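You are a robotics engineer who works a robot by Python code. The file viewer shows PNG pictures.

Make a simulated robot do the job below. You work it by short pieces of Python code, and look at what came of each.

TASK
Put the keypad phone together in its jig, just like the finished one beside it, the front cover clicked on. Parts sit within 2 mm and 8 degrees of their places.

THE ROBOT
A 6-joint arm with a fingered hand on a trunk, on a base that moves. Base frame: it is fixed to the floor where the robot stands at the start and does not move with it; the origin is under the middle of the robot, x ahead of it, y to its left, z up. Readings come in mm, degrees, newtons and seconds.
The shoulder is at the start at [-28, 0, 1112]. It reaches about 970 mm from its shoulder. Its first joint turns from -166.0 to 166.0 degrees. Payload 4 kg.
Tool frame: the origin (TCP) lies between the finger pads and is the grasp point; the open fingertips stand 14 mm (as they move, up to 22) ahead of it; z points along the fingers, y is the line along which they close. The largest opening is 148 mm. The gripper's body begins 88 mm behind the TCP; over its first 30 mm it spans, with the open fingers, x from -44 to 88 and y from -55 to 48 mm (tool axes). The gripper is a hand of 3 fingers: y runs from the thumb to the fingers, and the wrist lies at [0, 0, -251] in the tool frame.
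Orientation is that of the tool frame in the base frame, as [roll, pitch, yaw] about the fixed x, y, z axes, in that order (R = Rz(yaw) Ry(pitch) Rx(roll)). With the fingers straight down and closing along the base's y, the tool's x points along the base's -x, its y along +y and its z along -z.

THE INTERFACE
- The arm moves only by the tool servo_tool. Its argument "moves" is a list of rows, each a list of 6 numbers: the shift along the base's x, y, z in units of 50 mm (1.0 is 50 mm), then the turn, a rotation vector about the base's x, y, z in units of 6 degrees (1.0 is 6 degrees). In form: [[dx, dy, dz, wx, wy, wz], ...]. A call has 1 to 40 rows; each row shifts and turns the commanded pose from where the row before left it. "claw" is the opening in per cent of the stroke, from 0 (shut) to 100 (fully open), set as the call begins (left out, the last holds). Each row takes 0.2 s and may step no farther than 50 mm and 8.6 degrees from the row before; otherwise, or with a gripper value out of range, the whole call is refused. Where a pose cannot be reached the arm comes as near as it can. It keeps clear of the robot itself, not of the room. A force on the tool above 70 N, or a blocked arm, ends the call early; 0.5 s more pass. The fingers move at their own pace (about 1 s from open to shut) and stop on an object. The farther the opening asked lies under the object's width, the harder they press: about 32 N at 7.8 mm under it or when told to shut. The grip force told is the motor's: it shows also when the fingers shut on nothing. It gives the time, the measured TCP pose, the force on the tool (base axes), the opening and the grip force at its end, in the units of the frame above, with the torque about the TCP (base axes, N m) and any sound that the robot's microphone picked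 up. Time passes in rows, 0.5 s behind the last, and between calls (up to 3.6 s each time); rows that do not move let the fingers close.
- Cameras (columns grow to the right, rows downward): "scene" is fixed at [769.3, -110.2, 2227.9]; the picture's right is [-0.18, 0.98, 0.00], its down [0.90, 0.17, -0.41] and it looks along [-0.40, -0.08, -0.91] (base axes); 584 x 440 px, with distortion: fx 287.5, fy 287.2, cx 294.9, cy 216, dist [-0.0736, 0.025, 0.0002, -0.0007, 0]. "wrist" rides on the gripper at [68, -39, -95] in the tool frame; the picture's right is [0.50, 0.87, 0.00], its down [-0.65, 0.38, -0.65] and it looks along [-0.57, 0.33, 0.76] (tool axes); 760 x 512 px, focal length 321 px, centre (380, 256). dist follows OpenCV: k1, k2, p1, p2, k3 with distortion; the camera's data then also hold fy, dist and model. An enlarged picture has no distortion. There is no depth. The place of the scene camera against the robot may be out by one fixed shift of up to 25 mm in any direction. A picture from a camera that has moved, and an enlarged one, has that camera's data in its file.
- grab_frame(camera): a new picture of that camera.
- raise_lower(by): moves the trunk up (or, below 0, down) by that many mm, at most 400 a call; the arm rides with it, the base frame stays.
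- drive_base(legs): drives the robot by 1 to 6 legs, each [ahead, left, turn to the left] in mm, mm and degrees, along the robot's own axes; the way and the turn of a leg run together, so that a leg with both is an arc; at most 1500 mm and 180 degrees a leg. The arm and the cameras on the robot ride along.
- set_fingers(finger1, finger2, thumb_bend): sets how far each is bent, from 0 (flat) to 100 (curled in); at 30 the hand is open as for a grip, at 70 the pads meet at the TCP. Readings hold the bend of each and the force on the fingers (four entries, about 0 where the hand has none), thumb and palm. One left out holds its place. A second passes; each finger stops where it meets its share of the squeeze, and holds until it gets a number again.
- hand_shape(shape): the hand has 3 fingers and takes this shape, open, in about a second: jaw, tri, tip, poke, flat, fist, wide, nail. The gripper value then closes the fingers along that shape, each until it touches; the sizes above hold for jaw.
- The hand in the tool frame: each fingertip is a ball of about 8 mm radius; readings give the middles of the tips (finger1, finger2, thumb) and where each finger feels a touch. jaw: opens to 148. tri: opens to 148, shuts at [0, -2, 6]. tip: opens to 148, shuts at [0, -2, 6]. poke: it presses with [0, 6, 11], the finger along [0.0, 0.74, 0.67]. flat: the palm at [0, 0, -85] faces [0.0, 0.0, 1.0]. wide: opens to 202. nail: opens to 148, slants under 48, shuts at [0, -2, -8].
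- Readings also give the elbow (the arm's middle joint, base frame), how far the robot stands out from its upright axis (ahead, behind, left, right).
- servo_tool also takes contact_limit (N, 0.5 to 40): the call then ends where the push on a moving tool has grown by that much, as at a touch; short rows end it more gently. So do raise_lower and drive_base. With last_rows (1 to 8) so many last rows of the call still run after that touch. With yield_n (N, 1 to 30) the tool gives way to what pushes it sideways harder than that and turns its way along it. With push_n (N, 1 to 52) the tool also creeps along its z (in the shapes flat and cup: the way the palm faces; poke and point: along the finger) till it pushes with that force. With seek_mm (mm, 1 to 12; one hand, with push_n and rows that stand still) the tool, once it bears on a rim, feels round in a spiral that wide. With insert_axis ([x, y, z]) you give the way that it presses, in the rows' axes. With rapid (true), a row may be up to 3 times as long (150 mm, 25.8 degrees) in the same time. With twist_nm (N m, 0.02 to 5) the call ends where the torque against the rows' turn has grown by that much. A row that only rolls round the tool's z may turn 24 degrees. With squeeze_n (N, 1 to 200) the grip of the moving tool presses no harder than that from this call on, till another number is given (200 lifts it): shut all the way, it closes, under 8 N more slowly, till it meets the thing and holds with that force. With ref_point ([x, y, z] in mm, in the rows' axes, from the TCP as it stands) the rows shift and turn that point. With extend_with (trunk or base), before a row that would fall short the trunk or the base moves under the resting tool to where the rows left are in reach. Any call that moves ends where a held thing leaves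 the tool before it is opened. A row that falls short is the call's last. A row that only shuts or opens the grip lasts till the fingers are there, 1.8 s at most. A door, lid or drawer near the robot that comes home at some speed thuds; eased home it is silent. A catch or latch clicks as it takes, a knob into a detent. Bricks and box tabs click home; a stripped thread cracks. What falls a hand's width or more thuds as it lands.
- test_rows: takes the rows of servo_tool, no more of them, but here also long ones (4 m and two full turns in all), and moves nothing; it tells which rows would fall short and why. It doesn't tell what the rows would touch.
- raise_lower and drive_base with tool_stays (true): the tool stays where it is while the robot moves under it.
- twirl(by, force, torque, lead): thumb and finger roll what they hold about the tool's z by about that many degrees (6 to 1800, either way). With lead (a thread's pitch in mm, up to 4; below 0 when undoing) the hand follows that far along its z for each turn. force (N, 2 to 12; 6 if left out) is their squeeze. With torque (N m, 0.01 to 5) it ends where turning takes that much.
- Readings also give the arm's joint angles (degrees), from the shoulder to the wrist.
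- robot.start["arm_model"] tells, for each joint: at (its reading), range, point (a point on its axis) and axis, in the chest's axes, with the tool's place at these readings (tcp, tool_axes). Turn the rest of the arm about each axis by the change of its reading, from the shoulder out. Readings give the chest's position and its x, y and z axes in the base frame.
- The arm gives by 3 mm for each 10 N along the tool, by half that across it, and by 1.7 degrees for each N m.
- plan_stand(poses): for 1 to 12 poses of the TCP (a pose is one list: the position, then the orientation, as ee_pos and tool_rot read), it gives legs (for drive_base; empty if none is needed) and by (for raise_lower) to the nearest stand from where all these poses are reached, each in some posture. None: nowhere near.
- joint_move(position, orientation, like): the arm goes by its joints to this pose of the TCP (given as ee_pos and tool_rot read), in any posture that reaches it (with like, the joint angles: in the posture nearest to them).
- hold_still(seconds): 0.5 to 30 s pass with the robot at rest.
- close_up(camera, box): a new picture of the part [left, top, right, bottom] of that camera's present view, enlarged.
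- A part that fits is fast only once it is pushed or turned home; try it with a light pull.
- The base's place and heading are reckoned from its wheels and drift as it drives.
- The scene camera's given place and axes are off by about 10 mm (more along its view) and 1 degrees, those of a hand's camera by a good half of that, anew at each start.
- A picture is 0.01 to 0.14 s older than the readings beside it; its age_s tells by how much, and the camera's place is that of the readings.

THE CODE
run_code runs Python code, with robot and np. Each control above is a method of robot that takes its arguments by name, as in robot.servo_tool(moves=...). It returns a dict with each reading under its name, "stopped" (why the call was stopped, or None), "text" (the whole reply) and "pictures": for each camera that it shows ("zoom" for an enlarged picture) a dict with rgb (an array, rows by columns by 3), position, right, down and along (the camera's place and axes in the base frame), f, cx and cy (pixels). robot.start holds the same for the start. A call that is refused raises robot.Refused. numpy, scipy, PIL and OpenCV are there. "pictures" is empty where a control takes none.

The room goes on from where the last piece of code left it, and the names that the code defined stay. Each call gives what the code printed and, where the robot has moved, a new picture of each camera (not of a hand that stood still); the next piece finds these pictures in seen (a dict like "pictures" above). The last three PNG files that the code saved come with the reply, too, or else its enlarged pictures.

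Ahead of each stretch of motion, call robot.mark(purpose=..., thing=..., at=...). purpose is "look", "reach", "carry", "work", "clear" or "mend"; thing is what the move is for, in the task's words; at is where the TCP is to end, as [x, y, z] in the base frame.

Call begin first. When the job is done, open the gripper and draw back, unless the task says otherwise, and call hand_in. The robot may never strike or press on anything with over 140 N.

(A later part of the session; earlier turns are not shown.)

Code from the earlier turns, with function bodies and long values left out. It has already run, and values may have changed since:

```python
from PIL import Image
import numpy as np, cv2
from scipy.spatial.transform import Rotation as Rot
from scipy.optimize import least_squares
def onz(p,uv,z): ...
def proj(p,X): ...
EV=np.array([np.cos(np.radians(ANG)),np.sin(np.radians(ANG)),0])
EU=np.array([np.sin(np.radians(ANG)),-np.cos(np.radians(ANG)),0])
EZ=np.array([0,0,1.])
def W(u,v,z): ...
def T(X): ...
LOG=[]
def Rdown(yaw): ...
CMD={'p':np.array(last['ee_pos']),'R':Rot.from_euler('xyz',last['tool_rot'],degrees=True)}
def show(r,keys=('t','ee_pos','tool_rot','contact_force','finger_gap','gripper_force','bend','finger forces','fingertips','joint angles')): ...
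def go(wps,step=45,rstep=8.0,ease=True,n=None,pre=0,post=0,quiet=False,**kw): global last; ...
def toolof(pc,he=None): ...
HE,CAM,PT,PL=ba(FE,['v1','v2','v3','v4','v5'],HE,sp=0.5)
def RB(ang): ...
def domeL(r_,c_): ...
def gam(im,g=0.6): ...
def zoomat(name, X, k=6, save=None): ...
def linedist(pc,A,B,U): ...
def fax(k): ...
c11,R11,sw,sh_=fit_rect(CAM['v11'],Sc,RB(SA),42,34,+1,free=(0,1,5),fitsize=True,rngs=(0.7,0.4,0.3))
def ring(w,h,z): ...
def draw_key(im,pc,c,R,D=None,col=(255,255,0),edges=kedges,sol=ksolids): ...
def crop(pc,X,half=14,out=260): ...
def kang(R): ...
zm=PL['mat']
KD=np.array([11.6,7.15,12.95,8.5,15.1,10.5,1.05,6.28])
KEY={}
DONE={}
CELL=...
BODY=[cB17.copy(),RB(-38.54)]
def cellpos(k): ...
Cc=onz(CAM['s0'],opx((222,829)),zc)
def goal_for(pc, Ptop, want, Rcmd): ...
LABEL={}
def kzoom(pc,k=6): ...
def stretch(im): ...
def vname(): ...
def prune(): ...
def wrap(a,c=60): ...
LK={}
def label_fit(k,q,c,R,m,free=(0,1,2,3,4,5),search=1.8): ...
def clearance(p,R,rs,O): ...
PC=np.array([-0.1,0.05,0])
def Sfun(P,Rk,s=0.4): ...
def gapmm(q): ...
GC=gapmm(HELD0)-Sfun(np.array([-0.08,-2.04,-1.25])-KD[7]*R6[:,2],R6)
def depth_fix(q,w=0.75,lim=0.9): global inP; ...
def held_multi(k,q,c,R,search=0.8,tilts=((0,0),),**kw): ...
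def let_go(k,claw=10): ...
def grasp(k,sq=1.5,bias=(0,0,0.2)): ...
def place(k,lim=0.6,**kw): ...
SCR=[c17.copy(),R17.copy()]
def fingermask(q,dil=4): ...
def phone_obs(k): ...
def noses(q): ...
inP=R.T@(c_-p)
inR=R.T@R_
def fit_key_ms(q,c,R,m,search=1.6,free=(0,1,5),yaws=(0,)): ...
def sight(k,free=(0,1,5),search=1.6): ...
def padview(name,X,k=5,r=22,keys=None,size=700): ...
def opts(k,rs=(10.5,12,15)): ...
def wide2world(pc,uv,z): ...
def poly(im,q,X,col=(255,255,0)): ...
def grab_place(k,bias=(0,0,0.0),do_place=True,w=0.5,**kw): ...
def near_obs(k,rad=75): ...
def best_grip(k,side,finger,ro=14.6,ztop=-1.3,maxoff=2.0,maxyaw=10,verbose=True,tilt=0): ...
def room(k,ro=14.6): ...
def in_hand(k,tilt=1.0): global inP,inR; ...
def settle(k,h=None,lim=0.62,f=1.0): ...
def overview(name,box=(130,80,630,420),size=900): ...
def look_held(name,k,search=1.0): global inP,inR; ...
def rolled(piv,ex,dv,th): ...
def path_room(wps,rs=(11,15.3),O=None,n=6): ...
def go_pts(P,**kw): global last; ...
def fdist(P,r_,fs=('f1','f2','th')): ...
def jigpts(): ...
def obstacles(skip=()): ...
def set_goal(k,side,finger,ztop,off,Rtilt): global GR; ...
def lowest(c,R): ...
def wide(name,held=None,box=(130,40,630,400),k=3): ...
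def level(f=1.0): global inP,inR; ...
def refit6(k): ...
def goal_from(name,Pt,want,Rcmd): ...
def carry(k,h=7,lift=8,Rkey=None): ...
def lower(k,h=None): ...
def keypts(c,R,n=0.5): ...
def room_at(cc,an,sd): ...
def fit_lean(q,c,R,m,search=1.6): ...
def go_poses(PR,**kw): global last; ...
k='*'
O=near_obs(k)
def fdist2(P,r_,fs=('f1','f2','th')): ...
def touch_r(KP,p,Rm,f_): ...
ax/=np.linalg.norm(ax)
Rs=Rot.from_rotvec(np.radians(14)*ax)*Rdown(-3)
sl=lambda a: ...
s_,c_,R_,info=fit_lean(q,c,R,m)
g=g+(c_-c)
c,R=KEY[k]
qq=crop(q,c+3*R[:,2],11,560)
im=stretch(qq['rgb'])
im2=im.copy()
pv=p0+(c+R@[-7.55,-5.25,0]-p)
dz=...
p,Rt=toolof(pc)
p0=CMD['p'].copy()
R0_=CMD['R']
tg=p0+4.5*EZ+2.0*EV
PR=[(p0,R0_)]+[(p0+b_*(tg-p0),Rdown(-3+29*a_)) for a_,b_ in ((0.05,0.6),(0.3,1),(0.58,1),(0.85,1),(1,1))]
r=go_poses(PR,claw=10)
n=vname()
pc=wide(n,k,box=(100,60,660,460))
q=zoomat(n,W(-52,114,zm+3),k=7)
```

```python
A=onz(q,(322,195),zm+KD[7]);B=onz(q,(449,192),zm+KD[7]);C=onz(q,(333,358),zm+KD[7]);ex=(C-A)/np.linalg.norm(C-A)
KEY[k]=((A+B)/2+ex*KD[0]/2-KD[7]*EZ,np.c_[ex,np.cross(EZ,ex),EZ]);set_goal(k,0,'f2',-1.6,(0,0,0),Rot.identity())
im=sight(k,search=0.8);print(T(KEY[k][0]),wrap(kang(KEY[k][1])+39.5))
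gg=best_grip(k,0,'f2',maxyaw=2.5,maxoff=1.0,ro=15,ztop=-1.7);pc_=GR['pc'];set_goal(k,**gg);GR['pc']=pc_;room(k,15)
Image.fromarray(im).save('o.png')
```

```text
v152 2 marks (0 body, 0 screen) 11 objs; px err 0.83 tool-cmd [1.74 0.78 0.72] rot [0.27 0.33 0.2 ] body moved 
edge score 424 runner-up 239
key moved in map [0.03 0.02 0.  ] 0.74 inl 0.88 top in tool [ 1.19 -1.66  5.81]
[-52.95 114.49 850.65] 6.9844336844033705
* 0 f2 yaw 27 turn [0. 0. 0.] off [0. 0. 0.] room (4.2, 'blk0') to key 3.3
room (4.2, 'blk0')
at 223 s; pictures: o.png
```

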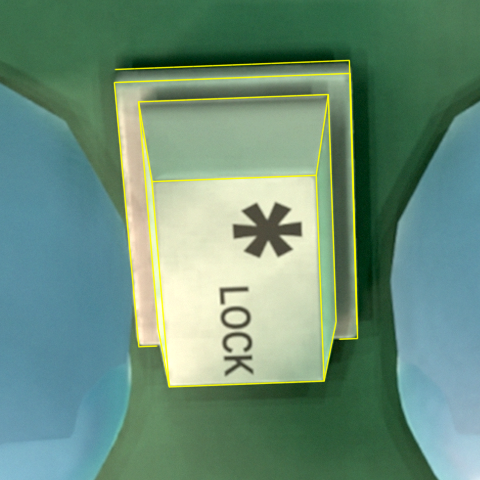

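```python
GR['g0']=0.1;GR['want']=GR['want']+[0.2,0.2,0];EM=np.array([1.3,0.0,0.1])
im=grasp(k,bias=(0,0,0.1))
if im is not None:
    sk=np.degrees(np.arctan2(inR[1,0],inR[0,0]))-150;top=inP+KD[7]*inR[:,2];print('skew',sk);Image.fromarray(im).save('o.png')
    if abs(sk)<4.5 and -2.4<top[2]<-0.6: depth_fix(GR['qz'],w=0.3);level();place(k)
    else: print('NOT CARRIED')
```

```text
stopped: None | T [-55.95 113.93 854.1 ] | t: 223.6 | contact_force: [0.8, -0.2, -0.1] | finger forces: [0.0, 0.1, 0.0, 0.0, 0.1, 0.1]
stopped: None | T [-54.55 114.44 854.  ] | t: 224.4 | contact_force: [0.4, -0.2, 0.9] | finger_gap: 7.5 | finger forces: [1.8, 1.3, 0.0, 0.0, 1.7, 0.0] | fingertips: [[11.1, 5.8, -7.2], [-9.0, 5.0, -8.4], [-0.6, -11.8, -8.2]]
  >> touch: [[8.4, 0.5, -0.2], [-3.1, 5.5, -2.2], [4.7, -6.8, -1.3]]
v153 3 marks (0 body, 0 screen) 14 objs; px err 0.9 tool-cmd [0.84 0.9  0.43] rot [0.24 0.25 0.28] body moved 
1.31 ncc 0.90 label shift [-1.07 -0.04] -2.8; edg inl 0.94; change [-1.08  0.07  0.01] [ 0.95 -0.14 -3.27] moved [1.2 1.2 0. ] -3.3
top in tool [ 0.62  0.02 -1.89] noses (302.0, 432.0) gap-S 0.32
skew 3.2268940548352134
gap says dz -0.19 top in tool now [ 0.66 -0.   -1.95]
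stopped: None | T [  43.4  -121.82  890.1 ] | t: 227.1 | contact_force: [1.4, -0.1, 0.5] | finger_gap: 6.5 | finger forces: [1.2, 1.0, 0.1, 0.0, 1.2, 0.0] | joint angles: [26.7, 15.8, 0.0, 132.6, 8.9, 24.1, 30.7]
  >> touch: [[6.4, -0.1, 0.6], [-4.8, 2.6, -1.6], [4.9, -6.9, -0.3]]
v154 16 marks (4 body, 1 screen) 0 objs; px err 0.07 tool-cmd [ 2.28 -0.3   0.42] rot [ 0.03  0.43 -0.17] body moved [-0.05  0.01  0.1 ]
0.93 ncc 0.57 label shift [-0.25 -0.27] 0.2; edge inl 0.87; change [-0.48 -0.23  0.  ] [0.29 2.17 0.49] noses (317.0, 410.0)
slid in the pinch by 1.14
key in cell [ 0.53 -1.07  6.3 ] yaw 3.32 tilt [ 0.26 11.75] top in tool [ 1.11  0.04 -0.83] gap-S -2.66
at 227 s; pictures: scene, wrist, o.png
```

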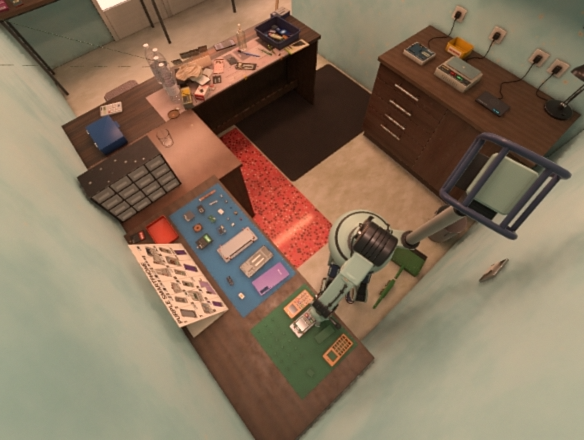

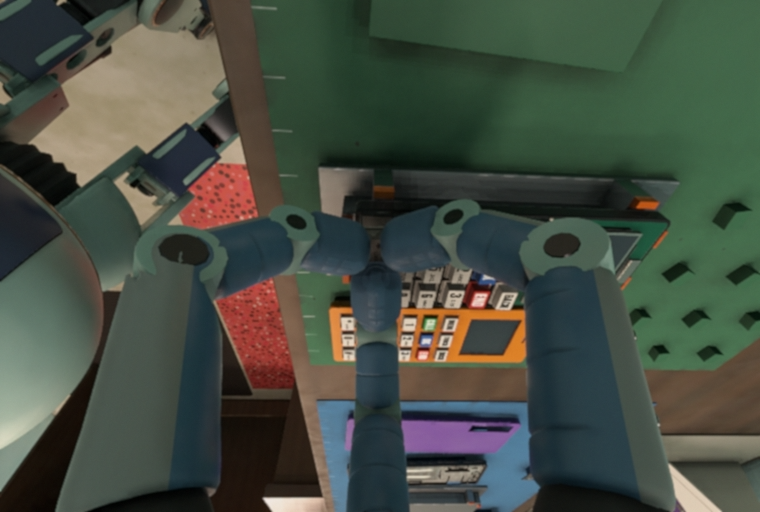

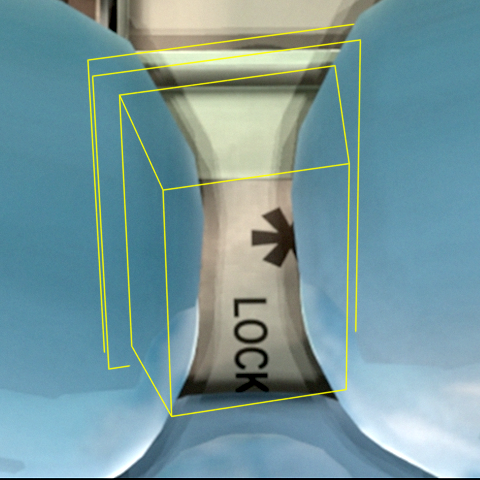

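```python
pc=LK['pc'];qz=GR['qz'];p,Rt=toolof(pc)
Rn=np.c_[fax('f2')[0],np.cross([0,0,-1.],fax('f2')[0]),[0,0,-1.]];print(Rn)
outs=[]
for z_ in (-1.0,-1.5):
    top=np.array([0.4+(-1.0-z_)*0.7,0.4-(-1.0-z_)*0.4,z_]);o=held_multi(k,qz,p+Rt@(top-KD[7]*Rn[:,2]),Rt@Rn,search=1.6,zs=0.03,tilt=1.5);outs.append(o)
    P_=Rt.T@(o[1]-p);R__=Rt.T@o[2];print(round(o[0],2),o[3],P_+KD[7]*R__[:,2],'gap-S',gapmm(qz)-GC-Sfun(P_,R__))
t=LABEL[k][0];tt=((t-t.min())/(t.max()-t.min())*255).astype(np.uint8);tt=cv2.resize(np.dstack([tt]*3),(480,480*t.shape[0]//t.shape[1]))
Image.fromarray(np.hstack([outs[0][4][:,480:],outs[1][4][:,480:],np.pad(tt,((0,480-tt.shape[0]),(0,0),(0,0)))])).save('o.png')
```

```text
[[-0.87  0.5   0.  ]
 [ 0.5   0.87  0.  ]
 [ 0.    0.   -1.  ]]
1.13 ncc 0.92 label shift [-0.84  0.03] 0.1; edges [('top', 12), ('fb', 32), ('cb', 25)] inl 1.00; change [-0.73  0.03 -0.  ] [-0.07 -0.67 -0.35] [ 1.11  0.03 -1.  ] gap-S -0.9785981312938556
0.98 ncc 0.90 label shift [-0.86  0.04] 0.1; edges [('top', 12), ('fb', 32), ('cb', 25)] inl 1.00; change [-0.67  0.03 -0.01] [-0.07 -0.9  -0.22] [ 1.44 -0.16 -1.49] gap-S -1.7476652342332883
at 227 s; pictures: o.png
```

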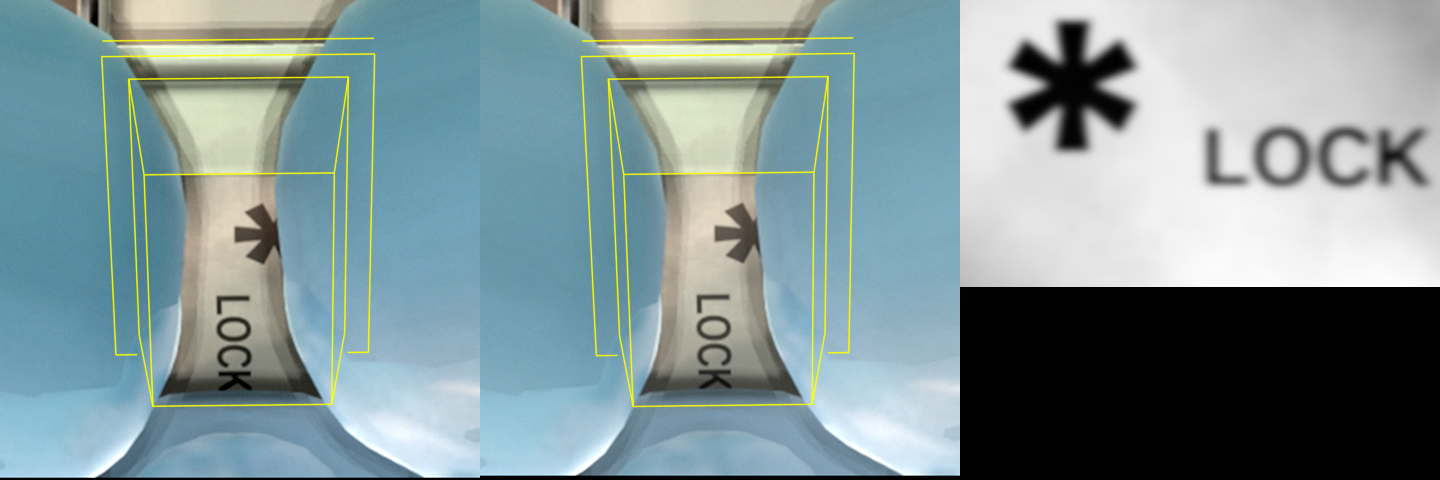

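```python
o=outs[0];inP=Rt.T@(o[1]-p);inR=Rt.T@o[2];level();depth_fix(qz,w=0.6)
c_=p+Rt@inP;R_=Rt@inR;LK.update(c=c_,R=R_,off=BODY[1].T@(c_-cellpos(k)));print(LK['off'],kang(R_)-kang(BODY[1]),inP+KD[7]*inR[:,2])
GR['g0']=-0.2
ims=[lower(k)[:,480:]]
if np.abs(LK['off'][:2]).max()<0.55 and LK['R'][2,2]>np.cos(np.radians(7)) and abs(kang(LK['R'])-kang(BODY[1]))<3.5: ims.append(let_go(k)[:,480:])
else: print('NOT RELEASED')
Image.fromarray(np.hstack(ims)).save('o.png')
```

```text
gap says dz 0.6 top in tool now [ 0.85  0.17 -0.64]
[ 0.83 -0.07  6.  ] 3.196095133957847 [ 0.85  0.17 -0.64]
release height 2.6
stopped: None | T [  42.68 -121.11  886.2 ] | t: 227.8 | contact_force: [-0.6, -0.7, -0.3] | finger forces: [1.1, 0.9, 0.1, 0.1, 1.2, 0.1]
  >> touch: [[7.1, -0.2, -0.2], [-4.6, 2.1, -1.1], [4.8, -6.2, 0.8]]
v155 17 marks (5 body, 1 screen) 0 objs; px err 0.09 tool-cmd [ 1.77  0.54 -0.34] rot [-0.04  0.27 -0.1 ] body moved [-0.01  0.01 -0.02]
1.16 ncc 0.93 label shift [-0.03 -0.  ] 0.4; edge inl 1.00; change [ 0.04 -0.04  0.  ] [-0.34 -0.59 -0.35] noses (317.0, 410.0)
key in cell [0.14 0.6  2.22] yaw -0.5 tilt [-0.63  0.2 ] top in tool [ 0.87  0.16 -0.64] gap-S -0.22
NOT RELEASED
at 228 s; pictures: scene, wrist, o.png
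```

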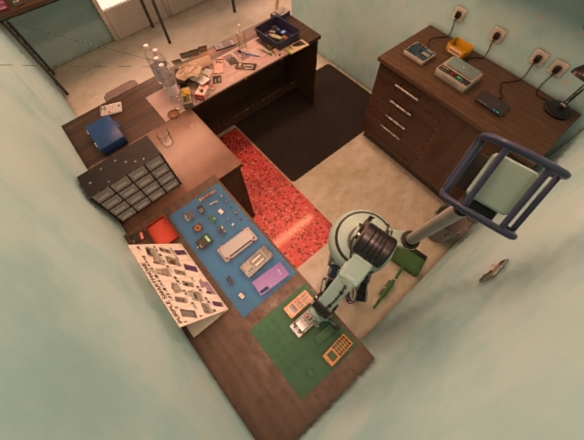

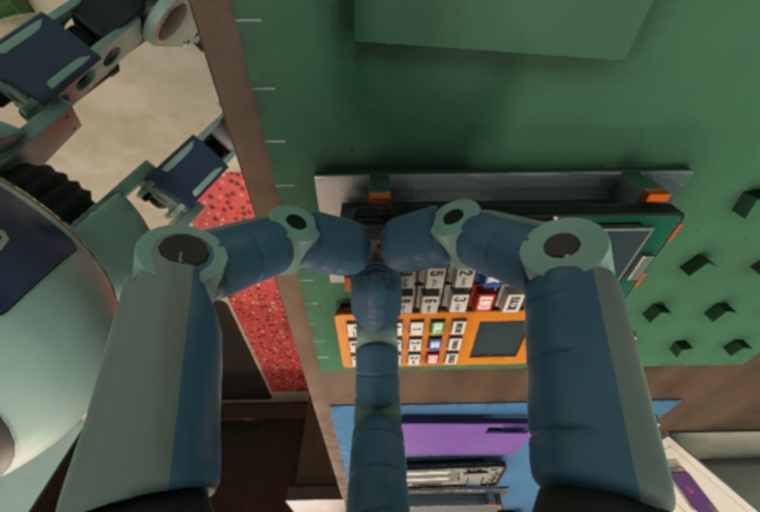

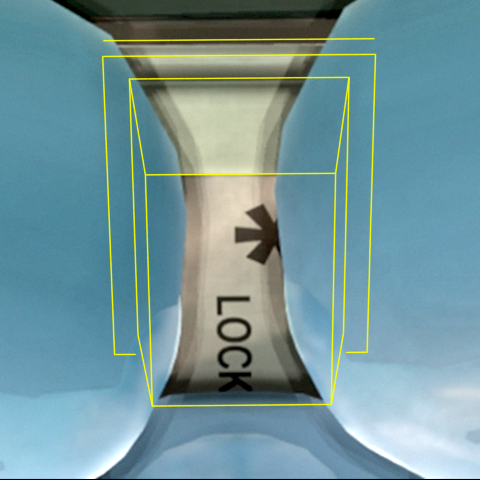

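```python
settle(k,2.3,f=0.85,lim=0.6)
```

```text
stopped: None | T [  42.21 -121.63  885.6 ] | t: 228.2 | contact_force: [-0.2, 0.2, -0.2] | finger forces: [1.1, 1.0, 0.0, 0.0, 1.2, 0.1]
  >> touch: [[7.1, -0.1, 0.1], [-4.8, 3.7, -0.8], [4.3, -5.3, -0.4]]
v156 18 marks (6 body, 1 screen) 0 objs; px err 0.1 tool-cmd [ 1.15  0.27 -0.21] rot [-0.02  0.27 -0.01] body moved [ 0.03  0.03 -0.06]
0.93 ncc 0.58 label shift [-0.22 -0.27] 0.3; edge inl 0.87; change [-0.38 -0.2  -0.  ] [0.64 1.55 0.88] noses (317.0, 410.0)
key in cell [-0.65 -1.1   2.53] yaw 0.01 tilt [-0.56 11.53] top in tool [ 0.95  0.13 -0.65] gap-S -0.18
NOT RELEASED
at 228 s; pictures: scene, wrist, o.png
```

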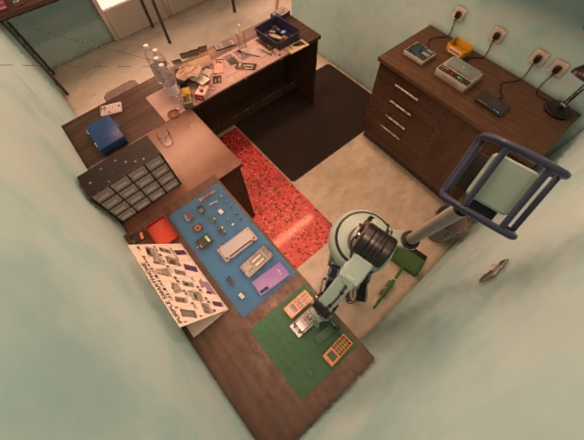

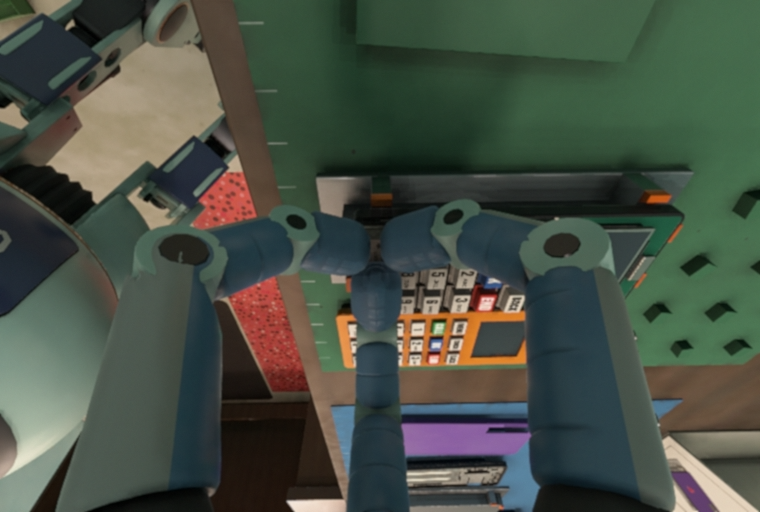

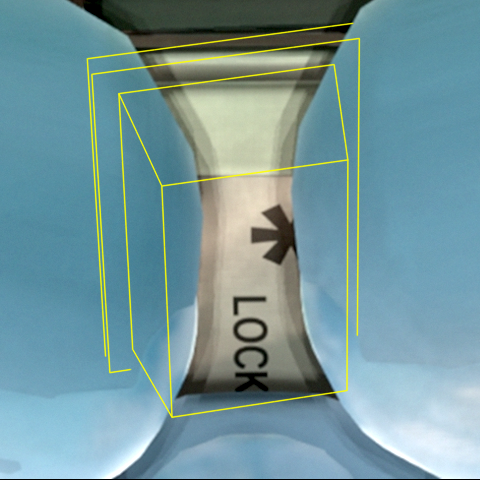

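```python
pc=LK['pc'];qz=GR['qz'];p,Rt=toolof(pc);top=np.array([0.87,0.16,-0.64])
o=held_multi(k,qz,p+Rt@(top-KD[7]*Rn[:,2]),Rt@Rn,search=0.4,zs=0.03,tilt=1.0);off=BODY[1].T@(o[1]-cellpos(k));print(round(o[0],2),o[3],off,kang(o[2])-kang(BODY[1]))
ims=[o[4][:,480:]]
if np.abs(off[:2]).max()<0.68 and float(o[3][4:8])>0.88: ims.append(let_go(k)[:,480:])
else: print('NOT RELEASED')
Image.fromarray(np.hstack(ims)).save('o.png')
```

```text
0.94 ncc 0.93 label shift [-0.01  0.  ] 0.1; edges [('top', 13), ('fb', 31), ('cb', 25)] inl 0.82; change [ 0.28  0.   -0.01] [-0.   -1.68 -0.25] [-0.33 -0.13  2.42] -0.0625326888833726
stopped: None | T [  42.45 -122.08  899.2 ] | t: 229.8 | ee_pos: [617.8, -35.1, 899.2] | contact_force: [0.2, -0.2, -0.7] | finger_gap: 14.1 | fingertips: [[14.3, 7.0, -7.2], [-13.1, 6.8, -8.4], [0.0, -15.3, -8.3]]
v157 14 marks (2 body, 1 screen) 0 objs; px err 0.08 tool-cmd [ 1.14  0.12 -0.08] rot [-0.01  0.2  -0.05] body moved [-0.04 -0.    0.09]
SEAT * if flat: offset [0.13 0.32] yaw 0.5 ncc 0.991 | free tilt [0.32 0.29] ncc 0.993
at 230 s; pictures: scene, wrist, o.png
```

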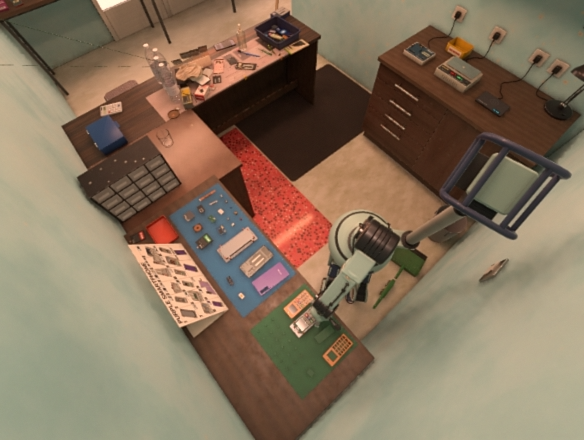

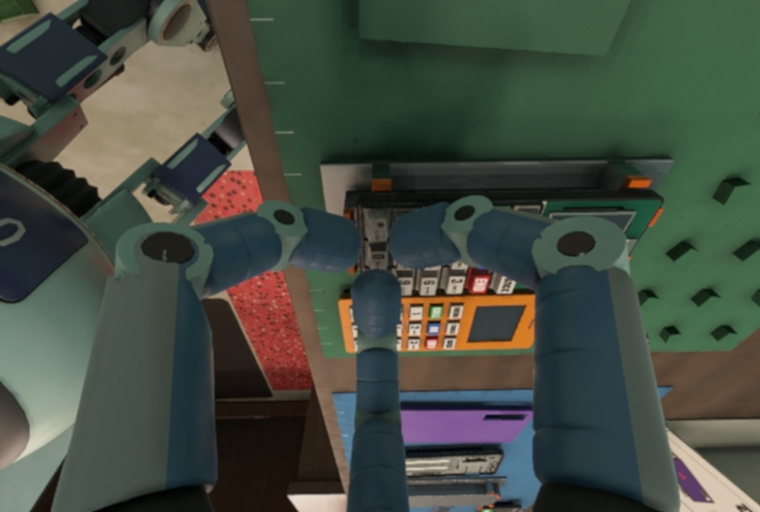

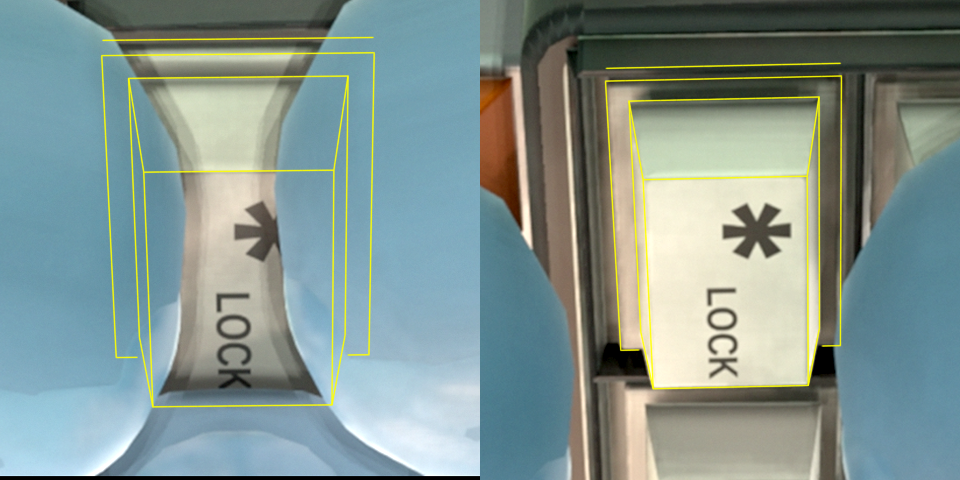

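```python
for i,(p,R,r,w) in enumerate(LOG[:22]):
    print(i,T(p).round(1),R.as_euler('xyz',degrees=True).round(1),r.get('t'),r.get('shape'),r.get('finger_gap'),r.get('bend'),r.get('fingertips'),r.get('finger forces'),r.get('contact_force'),r.get('touch'),r.get('stopped'))
```

```text
0 [  70.  -85. 1010.] [180.   0. 155.] 4.4 jaw 102.3 [42.0, 42.0, 43.0] [[51.9, 31.1, 6.6], [-52.2, 29.4, 5.8], [0.1, -60.3, 6.0]] [0.1, 0.0, 0.1, 0.0, 0.0, 0.0] [0.0, -0.2, 0.0] None None
1 [-49.7 -77.3 925. ] [180.   0. 138.] 5.9 jaw 97.3 [44.0, 44.0, 44.0] [[49.2, 29.2, 5.8], [-49.4, 28.0, 6.2], [-0.3, -56.5, 6.1]] [0.0, 0.0, 0.2, 0.0, 0.1, 0.0] [0.1, 0.0, 0.2] None None
2 [-50.2 -81.3 884. ] [-180.     0.   137.6] 7.1 jaw 86.6 [47.0, 47.0, 46.0] [[44.3, 25.1, 6.3], [-43.8, 25.2, 5.3], [0.1, -51.8, 5.7]] [0.1, 0.1, 0.0, 0.0, 0.1, 0.1] [-0.3, 0.6, -0.8] None None
3 [-49.7 -81.3 868.8] [-180.     0.   137.6] 8.2 jaw 86.5 [47.0, 47.0, 46.0] [[44.3, 25.1, 6.3], [-43.8, 25.2, 5.3], [0.1, -51.8, 5.7]] [0.0, 0.0, 0.0, 0.0, 0.0, 0.1] [0.7, 0.4, -0.6] None None
4 [ 49.1 -65.7 891. ] [179.4   0.  141.5] 11.7 fingers 60.2 [50.0, 50.0, 52.0] [[37.2, 23.0, 6.4], [-37.0, 24.5, 5.4], [0.4, -41.1, 5.9]] [3.9, 4.4, 0.0, 0.1, 8.2, 0.0] [0.6, 1.0, -0.4] [[36.8, 18.1, 5.9], [-36.5, 17.8, 5.1], [0.3, -36.2, 6.7]] None
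5 [ 50.3 -65.8 880.8] [179.4   0.  141.5] 12.8 fingers 60.2 [50.0, 51.0, 52.0] [[37.2, 23.0, 6.4], [-37.0, 24.5, 5.4], [0.4, -41.1, 5.9]] [3.8, 4.5, 0.1, 0.0, 8.4, 0.0] [0.5, 0.8, -0.8] [[37.9, 17.6, 6.3], [-36.7, 18.4, 6.3], [0.4, -37.0, 6.0]] None
6 [-119.5   76.6  890. ] [180.    0.   54.8] 19.6 nail 57.2 [56.0, 57.0, 45.0] [[31.9, 17.6, -2.3], [-30.5, 17.3, -3.4], [-0.3, -36.9, -3.2]] [0.0, 0.0, 0.0, 0.1, 0.0, 0.0] [-0.9, 0.9, -0.3] None None
7 [-119.1   78.7  853. ] [180.    0.   54.7] 22.8 nail 57.2 [56.0, 57.0, 45.0] [[31.9, 17.6, -2.3], [-30.5, 17.3, -3.4], [-0.3, -36.9, -3.2]] [0.1, 0.1, 0.1, 0.0, 0.3, 0.0] [-0.4, 0.1, 1.3] [None, None, [-0.2, -35.9, 6.3]] stopped in row 13: the force on the tool changed by as much as was asked; the commanded pose now lies on the row's line, as far along as the tool got
8 [-119.1   78.7  858.9] [180.    0.   54.7] 23.7 nail 44.9 [63.0, 63.0, 44.0] [[25.1, 14.0, -8.6], [-25.4, 14.0, -8.4], [-0.3, -31.9, -6.3]] [2.0, 2.1, 0.0, 0.1, 1.2, 0.0] [0.7, -1.1, 1.2] [[22.5, 10.0, 0.1], [-22.2, 9.8, -0.7], [-0.1, -24.9, -5.1]] None
9 [-119.1   78.7  863.9] [180.    0.   54.7] 25.9 nail 45.4 [63.0, 63.0, 44.0] [[25.1, 14.0, -8.6], [-25.4, 14.0, -8.4], [-0.3, -31.9, -6.3]] [2.1, 2.3, 0.0, 0.1, 2.6, 0.0] [-0.3, -0.3, 0.0] [[22.2, 9.7, -0.8], [-21.9, 10.6, -1.2], [-0.1, -26.4, -6.0]] None
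10 [ 57.8 -21.8 889. ] [-175.3   -0.5   52.4] 28.7 nail 45.4 [63.0, 63.0, 44.0] [[25.1, 14.0, -8.6], [-25.4, 14.0, -8.4], [-0.3, -31.9, -6.3]] [1.9, 2.0, 0.0, 0.0, 2.5, 0.0] [0.0, -0.7, -0.2] [[21.5, 9.7, -1.5], [-21.9, 9.6, -1.5], [0.5, -26.1, -5.6]] None
11 [ 58.  -21.3 881.4] [-175.3   -0.5   52. ] 29.9 nail 45.4 [63.0, 63.0, 44.0] [[25.1, 14.0, -8.6], [-25.4, 14.0, -8.4], [-0.3, -31.9, -6.3]] [2.1, 2.3, 0.0, 0.1, 3.2, 0.1] [-0.6, -0.2, -0.4] [[21.6, 9.4, -0.7], [-21.2, 11.1, -0.9], [-1.2, -25.7, -3.8]] None
12 [-120.2   20.8  865.5] [180.    0.   36.3] 33.8 nail 14.5 [72.0, 72.0, 59.0] [[13.3, 7.1, -7.9], [-13.0, 6.8, -8.7], [-0.5, -15.9, -8.3]] [0.0, 0.0, 0.1, 0.1, 0.1, 0.0] [0.7, -0.8, -0.3] None None
13 [-120.7   19.8  855.7] [-178.     0.    36.3] 34.9 nail 14.8 [72.0, 71.0, 59.0] [[13.3, 7.1, -7.9], [-13.9, 8.1, -7.8], [-0.5, -15.9, -8.3]] [0.0, 0.0, 0.1, 0.1, 0.0, 0.0] [0.2, 0.7, 0.2] None None
14 [-120.7   19.8  855.7] [-178.     0.    36.3] 35.7 nail 6.0 [73.0, 73.0, 62.0] [[10.2, 5.9, -8.0], [-9.9, 5.6, -7.6], [0.1, -10.3, -8.1]] [2.7, 2.7, 0.0, 0.1, 3.6, 0.1] [0.0, 0.6, 1.5] [[6.0, 1.9, 0.0], [-6.4, 2.2, 0.0], [1.0, -5.4, -1.3]] None
15 [ 75.9 -94.3 890.4] [-178.3   -0.2   52.1] 38.1 nail 6.1 [73.0, 73.0, 62.0] [[10.2, 5.9, -8.0], [-9.9, 5.6, -7.6], [0.1, -10.3, -8.1]] [2.7, 2.8, 0.0, 0.0, 2.8, 0.0] [0.0, 0.6, -0.5] [[6.2, 1.9, 0.1], [-5.6, 2.3, -0.3], [-0.4, -5.9, -1.0]] None
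16 [ 76.  -93.7 884.9] [-178.3   -0.2   52.1] 38.8 nail 6.1 [73.0, 73.0, 62.0] [[10.2, 5.9, -8.0], [-9.9, 5.6, -7.6], [0.1, -10.3, -8.1]] [3.0, 2.7, 0.0, 0.0, 3.0, 0.0] [-0.8, -0.1, 0.2] [[5.7, 1.6, 0.3], [-5.9, 1.9, -0.1], [-0.2, -6.6, -1.1]] None
17 [121.3  57.8 871.7] [180.    0.   43.6] 42.3 nail 14.1 [71.0, 71.0, 59.0] [[13.6, 7.7, -7.9], [-14.0, 8.6, -8.2], [0.2, -15.1, -7.7]] [0.0, 0.0, 0.0, 0.0, 0.0, 0.0] [-0.3, -0.2, 0.2] None None
18 [120.2  58.6 864.3] [180.    0.   43.6] 42.9 nail 14.1 [71.0, 71.0, 59.0] [[13.6, 7.7, -7.9], [-14.0, 8.6, -8.2], [0.2, -15.1, -7.7]] [0.0, 0.0, 0.0, 0.1, 0.0, 0.1] [0.4, -0.2, -0.6] None None
19 [120.2  58.6 864.3] [180.    0.   43.6] 44.0 nail 5.2 [73.0, 73.0, 62.0] [[9.7, 6.4, -8.4], [-10.3, 6.4, -7.0], [-0.1, -10.5, -8.5]] [3.1, 3.5, 0.0, 0.0, 3.0, 0.0] [0.8, -0.5, 0.2] [[6.3, 1.9, -0.1], [-6.3, 1.7, 0.5], [-0.8, -5.9, -1.4]] None
20 [ 75.6 -81.9 890.8] [179.7   0.5  52. ] 45.9 nail 5.8 [73.0, 73.0, 62.0] [[10.0, 5.1, -8.9], [-10.3, 4.7, -8.5], [-0.1, -10.5, -8.5]] [2.7, 2.7, 0.0, 0.0, 2.7, 0.0] [0.5, -0.6, 0.3] [[5.3, 2.0, -0.2], [-5.2, 1.8, -0.1], [0.4, -5.7, -0.5]] None
21 [ 75.  -81.2 886.1] [179.7   0.5  52. ] 49.4 nail 6.1 [73.0, 73.0, 62.0] [[10.7, 5.2, -7.5], [-10.5, 5.4, -7.7], [-0.1, -10.5, -8.5]] [2.1, 2.6, 0.0, 0.1, 2.7, 0.0] [-0.3, 0.3, 0.4] [[5.5, 1.9, -0.2], [-5.6, 2.5, -0.3], [2.3, -5.7, -1.1]] None
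at 230 s; pictures: none, as the robot has not moved
```

```python
p0=CMD['p'].copy();R0_=CMD['R'];y0=R0_.as_euler('xyz',degrees=True)[2];print(y0)
Rc=Rdown(144.5);gC=Cc*[1,1,0]+865.6*EZ-Rc.apply([0,-11,0]);print(T(gC))
robot.mark(purpose='reach',thing='front cover',at=list(gC))
tg=W(12,-112,926)
PR=[(p0+20*EZ,Rdown(y0+3))]+[(p0+20*EZ+a_*(tg-p0-20*EZ),Rdown(y0+3+a_*(51-y0-3))) for a_ in (0.22,0.48,0.74,0.92,1.0)]
r=go_poses(PR,claw=64,squeeze_n=6);print(r['fingertips'],r['bend'])
n=vname();prune();pc=wide(n,None,box=(130,60,660,460))
q=zoomat(n,BODY[0]+BODY[1]@[0,-25,3],k=3.3);im=gam(q['rgb'],0.75).copy();im2=im.copy()
for kk in DONE: poly(im2,q,cellpos(kk)+ring(KD[0],KD[1],KD[7])@BODY[1].T)
Image.fromarray(np.vstack([im,im2])).save('o.png')
```

```text
21.381748372375867
[-132.23  -84.19  865.6 ]
stopped: None | T [  12.11 -112.48  926.2 ] | t: 231.4 | contact_force: [-0.3, -0.6, 0.2] | finger_gap: 94.0 | finger forces: [0.0, 0.1, 0.0, 0.0, 0.0, 0.0]
[[47.7, 26.7, 6.5], [-48.3, 27.1, 4.8], [0.2, -55.1, 6.1]] [45.0, 45.0, 45.0]
v158 32 marks (16 body, 4 screen) 9 objs; px err 0.16 tool-cmd [ 1.21 -0.16 -0.38] rot [-0.08  0.15  0.05] body moved [-0.05 -0.16 -0.1 ]
at 231 s; pictures: scene, wrist, o.png
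```

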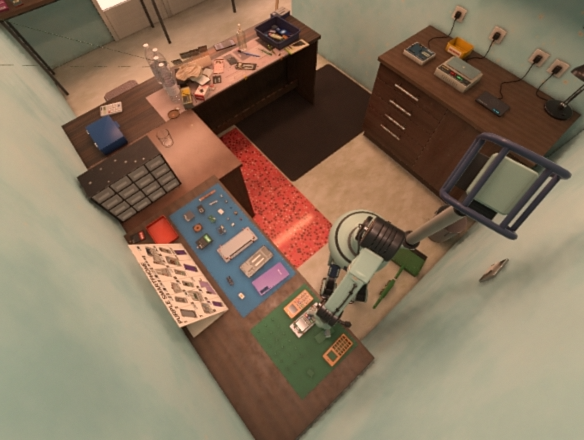

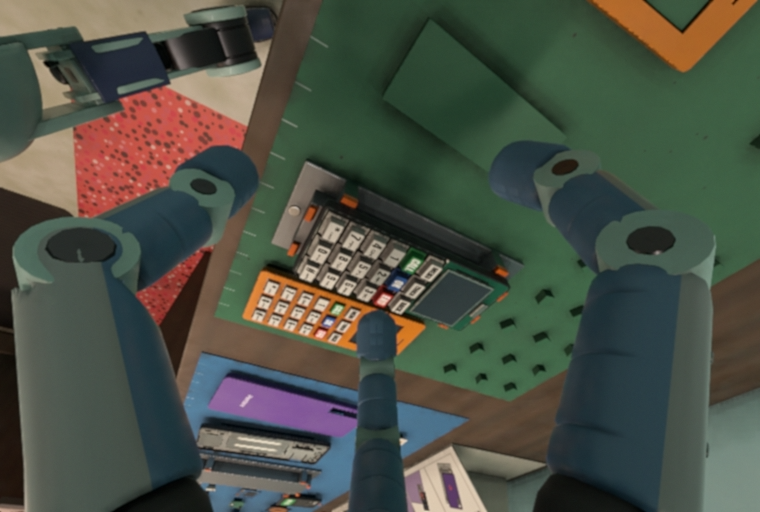

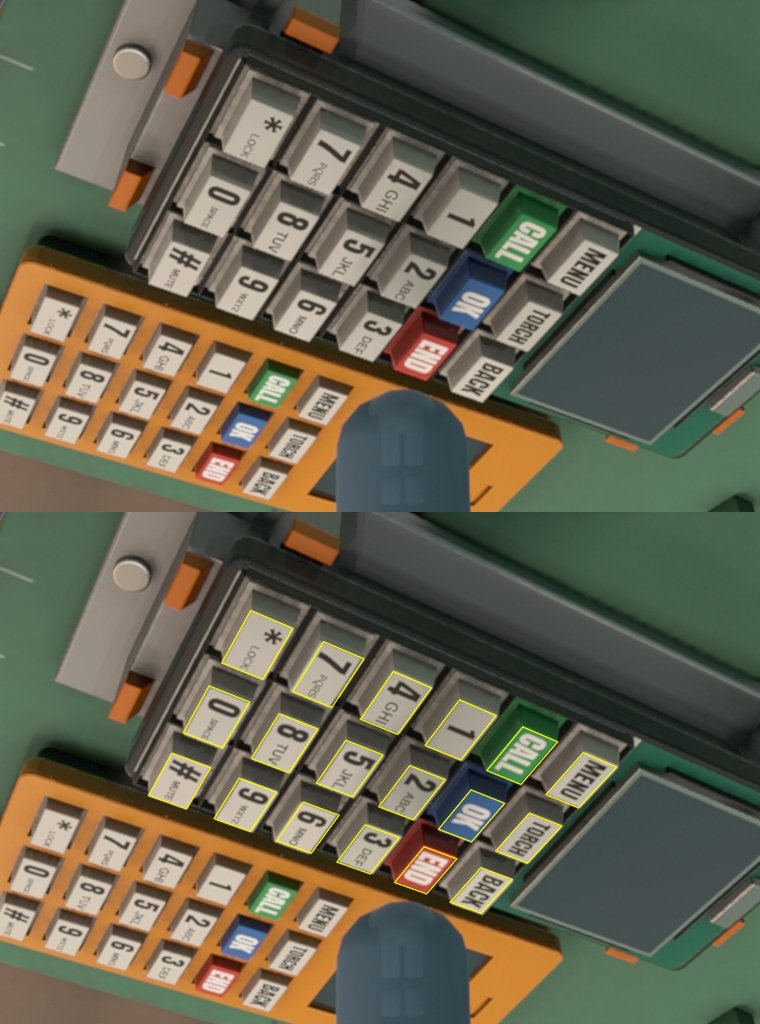

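```python
for kk in CELL:
    qk=zoomat('v158',cellpos(kk)+3*EZ,k=9);mk=np.zeros(qk['rgb'].shape[:2],bool)
    (c1,R1),n1,(c2,R2),n2=label_fit(kk,qk,cellpos(kk),BODY[1],mk,search=0.75)
    print(kk,(BODY[1].T@(c1-cellpos(kk)))[:2].round(2),round(kang(R1)-kang(BODY[1]),1),round(n1,2),np.degrees((BODY[1].T@R2)[:2,2]).round(1),end=' || ')
print();print({kk:domeL(*CELL[kk]) for kk in ('MENU','#')},SCR,sw,sh_)
qf=[zoomat('v158',W(139,-75,zm+12)+RB(-38)@[0,y_,0],k=6) for y_ in (-45,-10)]
Image.fromarray(np.vstack([gam(x['rgb'],0.8) for x in qf])).save('o.png')
```

```text
MENU [-0.22  0.36] -0.6 0.88 [0.3 1.1] || TORCH [0.23 0.24] -0.0 0.88 [-0.   0.7] || BACK [0.19 0.51] 0.2 0.86 [0.3 0.8] || CALL [-0.15  0.04] -1.1 0.92 [-1.1 -0.4] || OK [0.13 0.25] 1.0 0.94 [ 0.  -0.2] || END [-0.28 -0.19] 0.1 0.91 [-0.2 -0.6] || 1 [0.13 0.45] -0.3 0.94 [2.7 1.2] || 2 [-0.01  0.48] 0.7 0.98 [-0.  -0.3] || 3 [-0.26  0.52] -0.5 0.86 [0.6 0.5] || 4 [-0.08  0.2 ] -0.0 0.94 [0.1 0.3] || 5 [0.18 0.52] -0.3 0.91 [-0.2  0.9] || 6 [ 0.42 -0.22] 0.0 0.89 [ 0.1 -0. ] || 7 [ 0.26 -0.33] -0.1 0.93 [0. 0.] || 8 [0.03 0.42] 0.2 0.89 [0.1 0. ] || 9 [0.07 0.5 ] -0.2 0.85 [0.3 0.6] || * [0.14 0.3 ] 0.7 0.94 [0.5 0. ] || 0 [0.4 0.4] -1.0 0.91 [0.2 0.2] || # [0.07 0.09] 0.4 0.89 [-0.1  0.2] || 
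{'MENU': array([-17.  ,   6.35,   0.  ]), '#': array([ 17.  , -56.15,   0.  ])} [array([ 678.79, -106.06,  880.71]), array([[-0.63,  0.78, -0.  ],
       [-0.78, -0.63,  0.  ],
       [ 0.  ,  0.  ,  1.  ]])] 41.90434921483758 33.91275689712086
at 231 s; pictures: o.png
```

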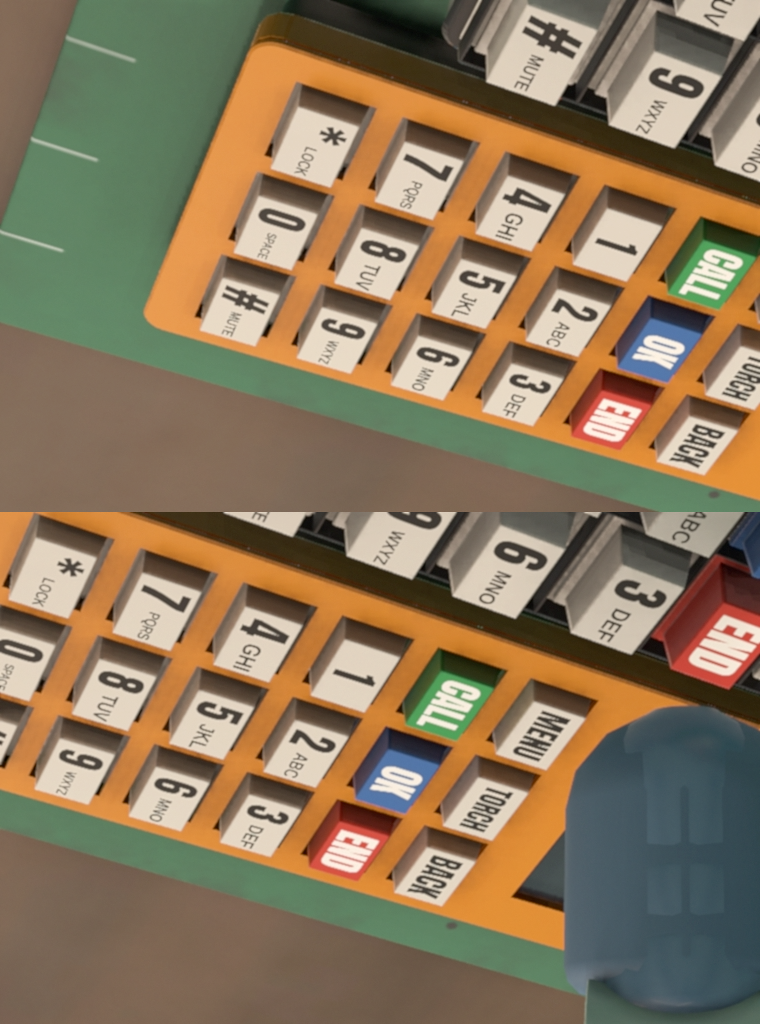

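```python
CD=dict(hw=13.6,hh=9.2,ww=39.5,wh=32.,wy=35.,ow=58.,oh=134.,oy=0.)
def cedges(D,holes=True):
    E=[]
    def rect(cx,cy,w,h,kind,inward,trim):
        for (x0,y0,x1,y1,nx,ny) in ((-w/2+trim,-h/2,w/2-trim,-h/2,0,-1),(-w/2+trim,h/2,w/2-trim,h/2,0,1),(-w/2,-h/2+trim,-w/2,h/2-trim,-1,0),(w/2,-h/2+trim,w/2,h/2-trim,1,0)):
            s=-1 if inward else 1;E.append((np.array([cx+x0,cy+y0,0]),np.array([cx+x1,cy+y1,0]),np.array([s*nx,s*ny,0.]),kind))   # normal points away from the orange face
    for r_ in range(6):
        for c_ in range(3): rect(17*(c_-1),6.35-12.5*r_,D['hw'],D['hh'],'hole',True,1.0)
    rect(0,D['wy'],D['ww'],D['wh'],'win',True,1.5);rect(0,D['oy'],D['ow'],D['oh'],'out',False,6)
    return E
def orange(q):
    if '_o' not in q: a=q['rgb'].astype(np.float32);q['_o']=cv2.GaussianBlur(a[...,0]-a[...,2],(0,0),0.9)
    return q['_o']
def csamples(q,c,R,D,rng,near_only=False,occ=None,ds=1.0):
    g=orange(q);o=R.T@(q['position']-c);out=[]
    for i,(A,B,nn,kind) in enumerate(cedges(D)):
        occl=nn@(o-(A+B)/2)<0     # the wall under this edge faces away from the camera
        if near_only and kind=='hole' and not occl: continue
        t=np.linspace(0,1,max(4,int(np.linalg.norm(B-A)/ds)));P=A+t[:,None]*(B-A);X=c+P@R.T
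        X=X[(X-q['position'])@q['along']>30]
        if len(X)<3: continue
        u=proj(q,X);d=proj(q,X+0.5*R@(B-A)/np.linalg.norm(B-A))-u;d/=np.linalg.norm(d,axis=1)[:,None];n2=np.c_[-d[:,1],d[:,0]];v=(proj(q,X+R@nn)-u);sc=(v*n2).sum(1);n2*=np.sign(sc)[:,None];sc=np.abs(sc)
        L=max(1.8,rng*np.median(sc));ok=(u[:,0]>L+8)&(u[:,1]>L+8)&(u[:,0]<g.shape[1]-L-8)&(u[:,1]<g.shape[0]-L-8)
        if occ is not None and ok.any(): ok[ok]=~occ[u[ok,1].astype(int),u[ok,0].astype(int)]
        if ok.sum()<3: continue
        u,n2,d=u[ok],n2[ok],d[ok];s=np.arange(-np.ceil(L)-1,np.ceil(L)+1.01,0.5);pts=u[:,None]+s[None,:,None]*n2[:,None]
        v=np.mean([cv2.remap(g,(pts[...,0]+k_*d[:,:1]).astype(np.float32),(pts[...,1]+k_*d[:,1:]).astype(np.float32),cv2.INTER_LINEAR) for k_ in (-1.2,0,1.2)],0)
        m=-np.gradient(v,axis=1);pk=(m[:,1:-1]>=m[:,:-2])&(m[:,1:-1]>m[:,2:]);w=np.where(pk,m[:,1:-1]*np.exp(-0.5*(s[1:-1]/(0.8*L))**2),0);j=w.argmax(1)+1;r_=np.arange(len(u))
        good=(w.max(1)>1.5)&(v[r_,np.maximum(j-5,0)]>45);off=0.5*(m[r_,j-1]-m[r_,j+1])/np.minimum(m[r_,j-1]-2*m[r_,j]+m[r_,j+1],-1e-6)
        if good.sum()>=3: out.append((i,(u+(s[j]+0.5*off)[:,None]*n2)[good],(1.0 if occl else 0.5)*min(1,np.sqrt(10/good.sum()))))
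    return out
def fit_cover(qs,c,R,D=None,free=(0,1,2,3,4,5),fitD=(),rngs=(1.6,0.9,0.5,0.3),near_only=False,occs=None,prior=None):
    D=dict(CD if D is None else D);c=np.array(c,float);R=R.copy();c00,R00=c.copy(),R.copy()
    for rng in rngs:
        S_=[csamples(q,c,R,D,rng,near_only,occs[i] if occs else None) for i,q in enumerate(qs)]
        def un(x):
            d=np.zeros(6);d[list(free)]=x[:len(free)];D_=dict(D)
            for n_,v_ in zip(fitD,x[len(free):]): D_[n_]+=v_
            return c+d[:3],Rot.from_rotvec(np.radians(d[3:])).as_matrix()@R,D_
        def f(x):
            c_,R_,D_=un(x);E=cedges(D_);r=[w*linedist(q,c_+R_@E[i][0],c_+R_@E[i][1],U)/0.5 for q,ss in zip(qs,S_) for i,U,w in ss]
            if prior is not None: r.append(np.r_[c_-c00,np.degrees(Rot.from_matrix(R_@R00.T).as_rotvec())]/np.array(prior))
            return np.concatenate(r+[x*1e-2])
        s=least_squares(f,np.zeros(len(free)+len(fitD)),loss='cauchy',max_nfev=25);c,R,D=un(s.x)
    return c,R,D,dict(n=len(s.fun),mad=round(float(np.median(np.abs(s.fun)))*0.5,2),sd=np.sqrt(np.diag(np.linalg.inv(s.jac.T@s.jac))).round(2))
def draw_cover(im,q,c,R,D=None,col=(0,255,255)):
    for A,B,nn,kind in cedges(CD if D is None else D):
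        X=c+np.linspace(A,B,4)@R.T
        if ((X-q['position'])@q['along']>20).all(): cv2.polylines(im,[np.round(proj(q,X)*16).astype(np.int32)],False,col,1,cv2.LINE_AA,4)
vs=[v for v in ('v1','v2','v3','v4','v5','v6','v9') if v in CAM]
cC=Cc*[1,1,0]+860*EZ;RC=RB(-35.5)
for v in vs:
    try:
        c_,R_,D_,info=fit_cover([CAM[v]],cC,RC,free=(0,1,5),fitD=('hw','hh','ww','wh','wy','ow','oh','oy'));print(v,T(c_).round(2),round(kang(R_),2),{a_:round(b_,2) for a_,b_ in D_.items()},info['n'],info['mad'])
    except Exception as e: print(v,e)
q=crop(CAM['v2'],cC,80,1000);im=gam(q['rgb'],0.8).copy();draw_cover(im,q,cC,RC);Image.fromarray(im).save('o.png')
```

```text
v1 [-121.11  -82.97  860.  ] -35.56 {'hw': 12.93, 'hh': 9.17, 'ww': 38.78, 'wh': 31.43, 'wy': 34.65, 'ow': 57.63, 'oh': 133.28, 'oy': -0.2} 1081 0.06
v2 [-121.19  -83.09  860.  ] -35.56 {'hw': 12.97, 'hh': 9.13, 'ww': 38.9, 'wh': 31.3, 'wy': 34.62, 'ow': 57.63, 'oh': 133.52, 'oy': -0.34} 958 0.07
v3 [-121.22  -83.14  860.  ] -35.53 {'hw': 13.11, 'hh': 9.07, 'ww': 38.91, 'wh': 31.44, 'wy': 34.67, 'ow': 57.36, 'oh': 133.09, 'oy': -0.27} 839 0.11
v4 [-121.07  -83.21  860.  ] -35.49 {'hw': 12.94, 'hh': 9.05, 'ww': 38.81, 'wh': 31.62, 'wy': 34.79, 'ow': 57.42, 'oh': 133.03, 'oy': -0.22} 693 0.17
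v5 [-121.07  -83.18  860.  ] -35.41 {'hw': 12.82, 'hh': 9.21, 'ww': 39.1, 'wh': 31.63, 'wy': 34.72, 'ow': 57.28, 'oh': 132.96, 'oy': -0.28} 641 0.12
v6 [-121.21  -83.61  860.  ] -35.54 {'hw': 13.6, 'hh': 9.2, 'ww': 39.43, 'wh': 31.98, 'wy': 34.96, 'ow': 58.09, 'oh': 133.88, 'oy': -0.22} 99 0.03
v9 [-121.01  -82.91  860.  ] -35.49 {'hw': 12.76, 'hh': 9.31, 'ww': 38.82, 'wh': 31.44, 'wy': 34.5, 'ow': 57.51, 'oh': 133.69, 'oy': -0.61} 429 0.1
at 231 s; pictures: o.png
```

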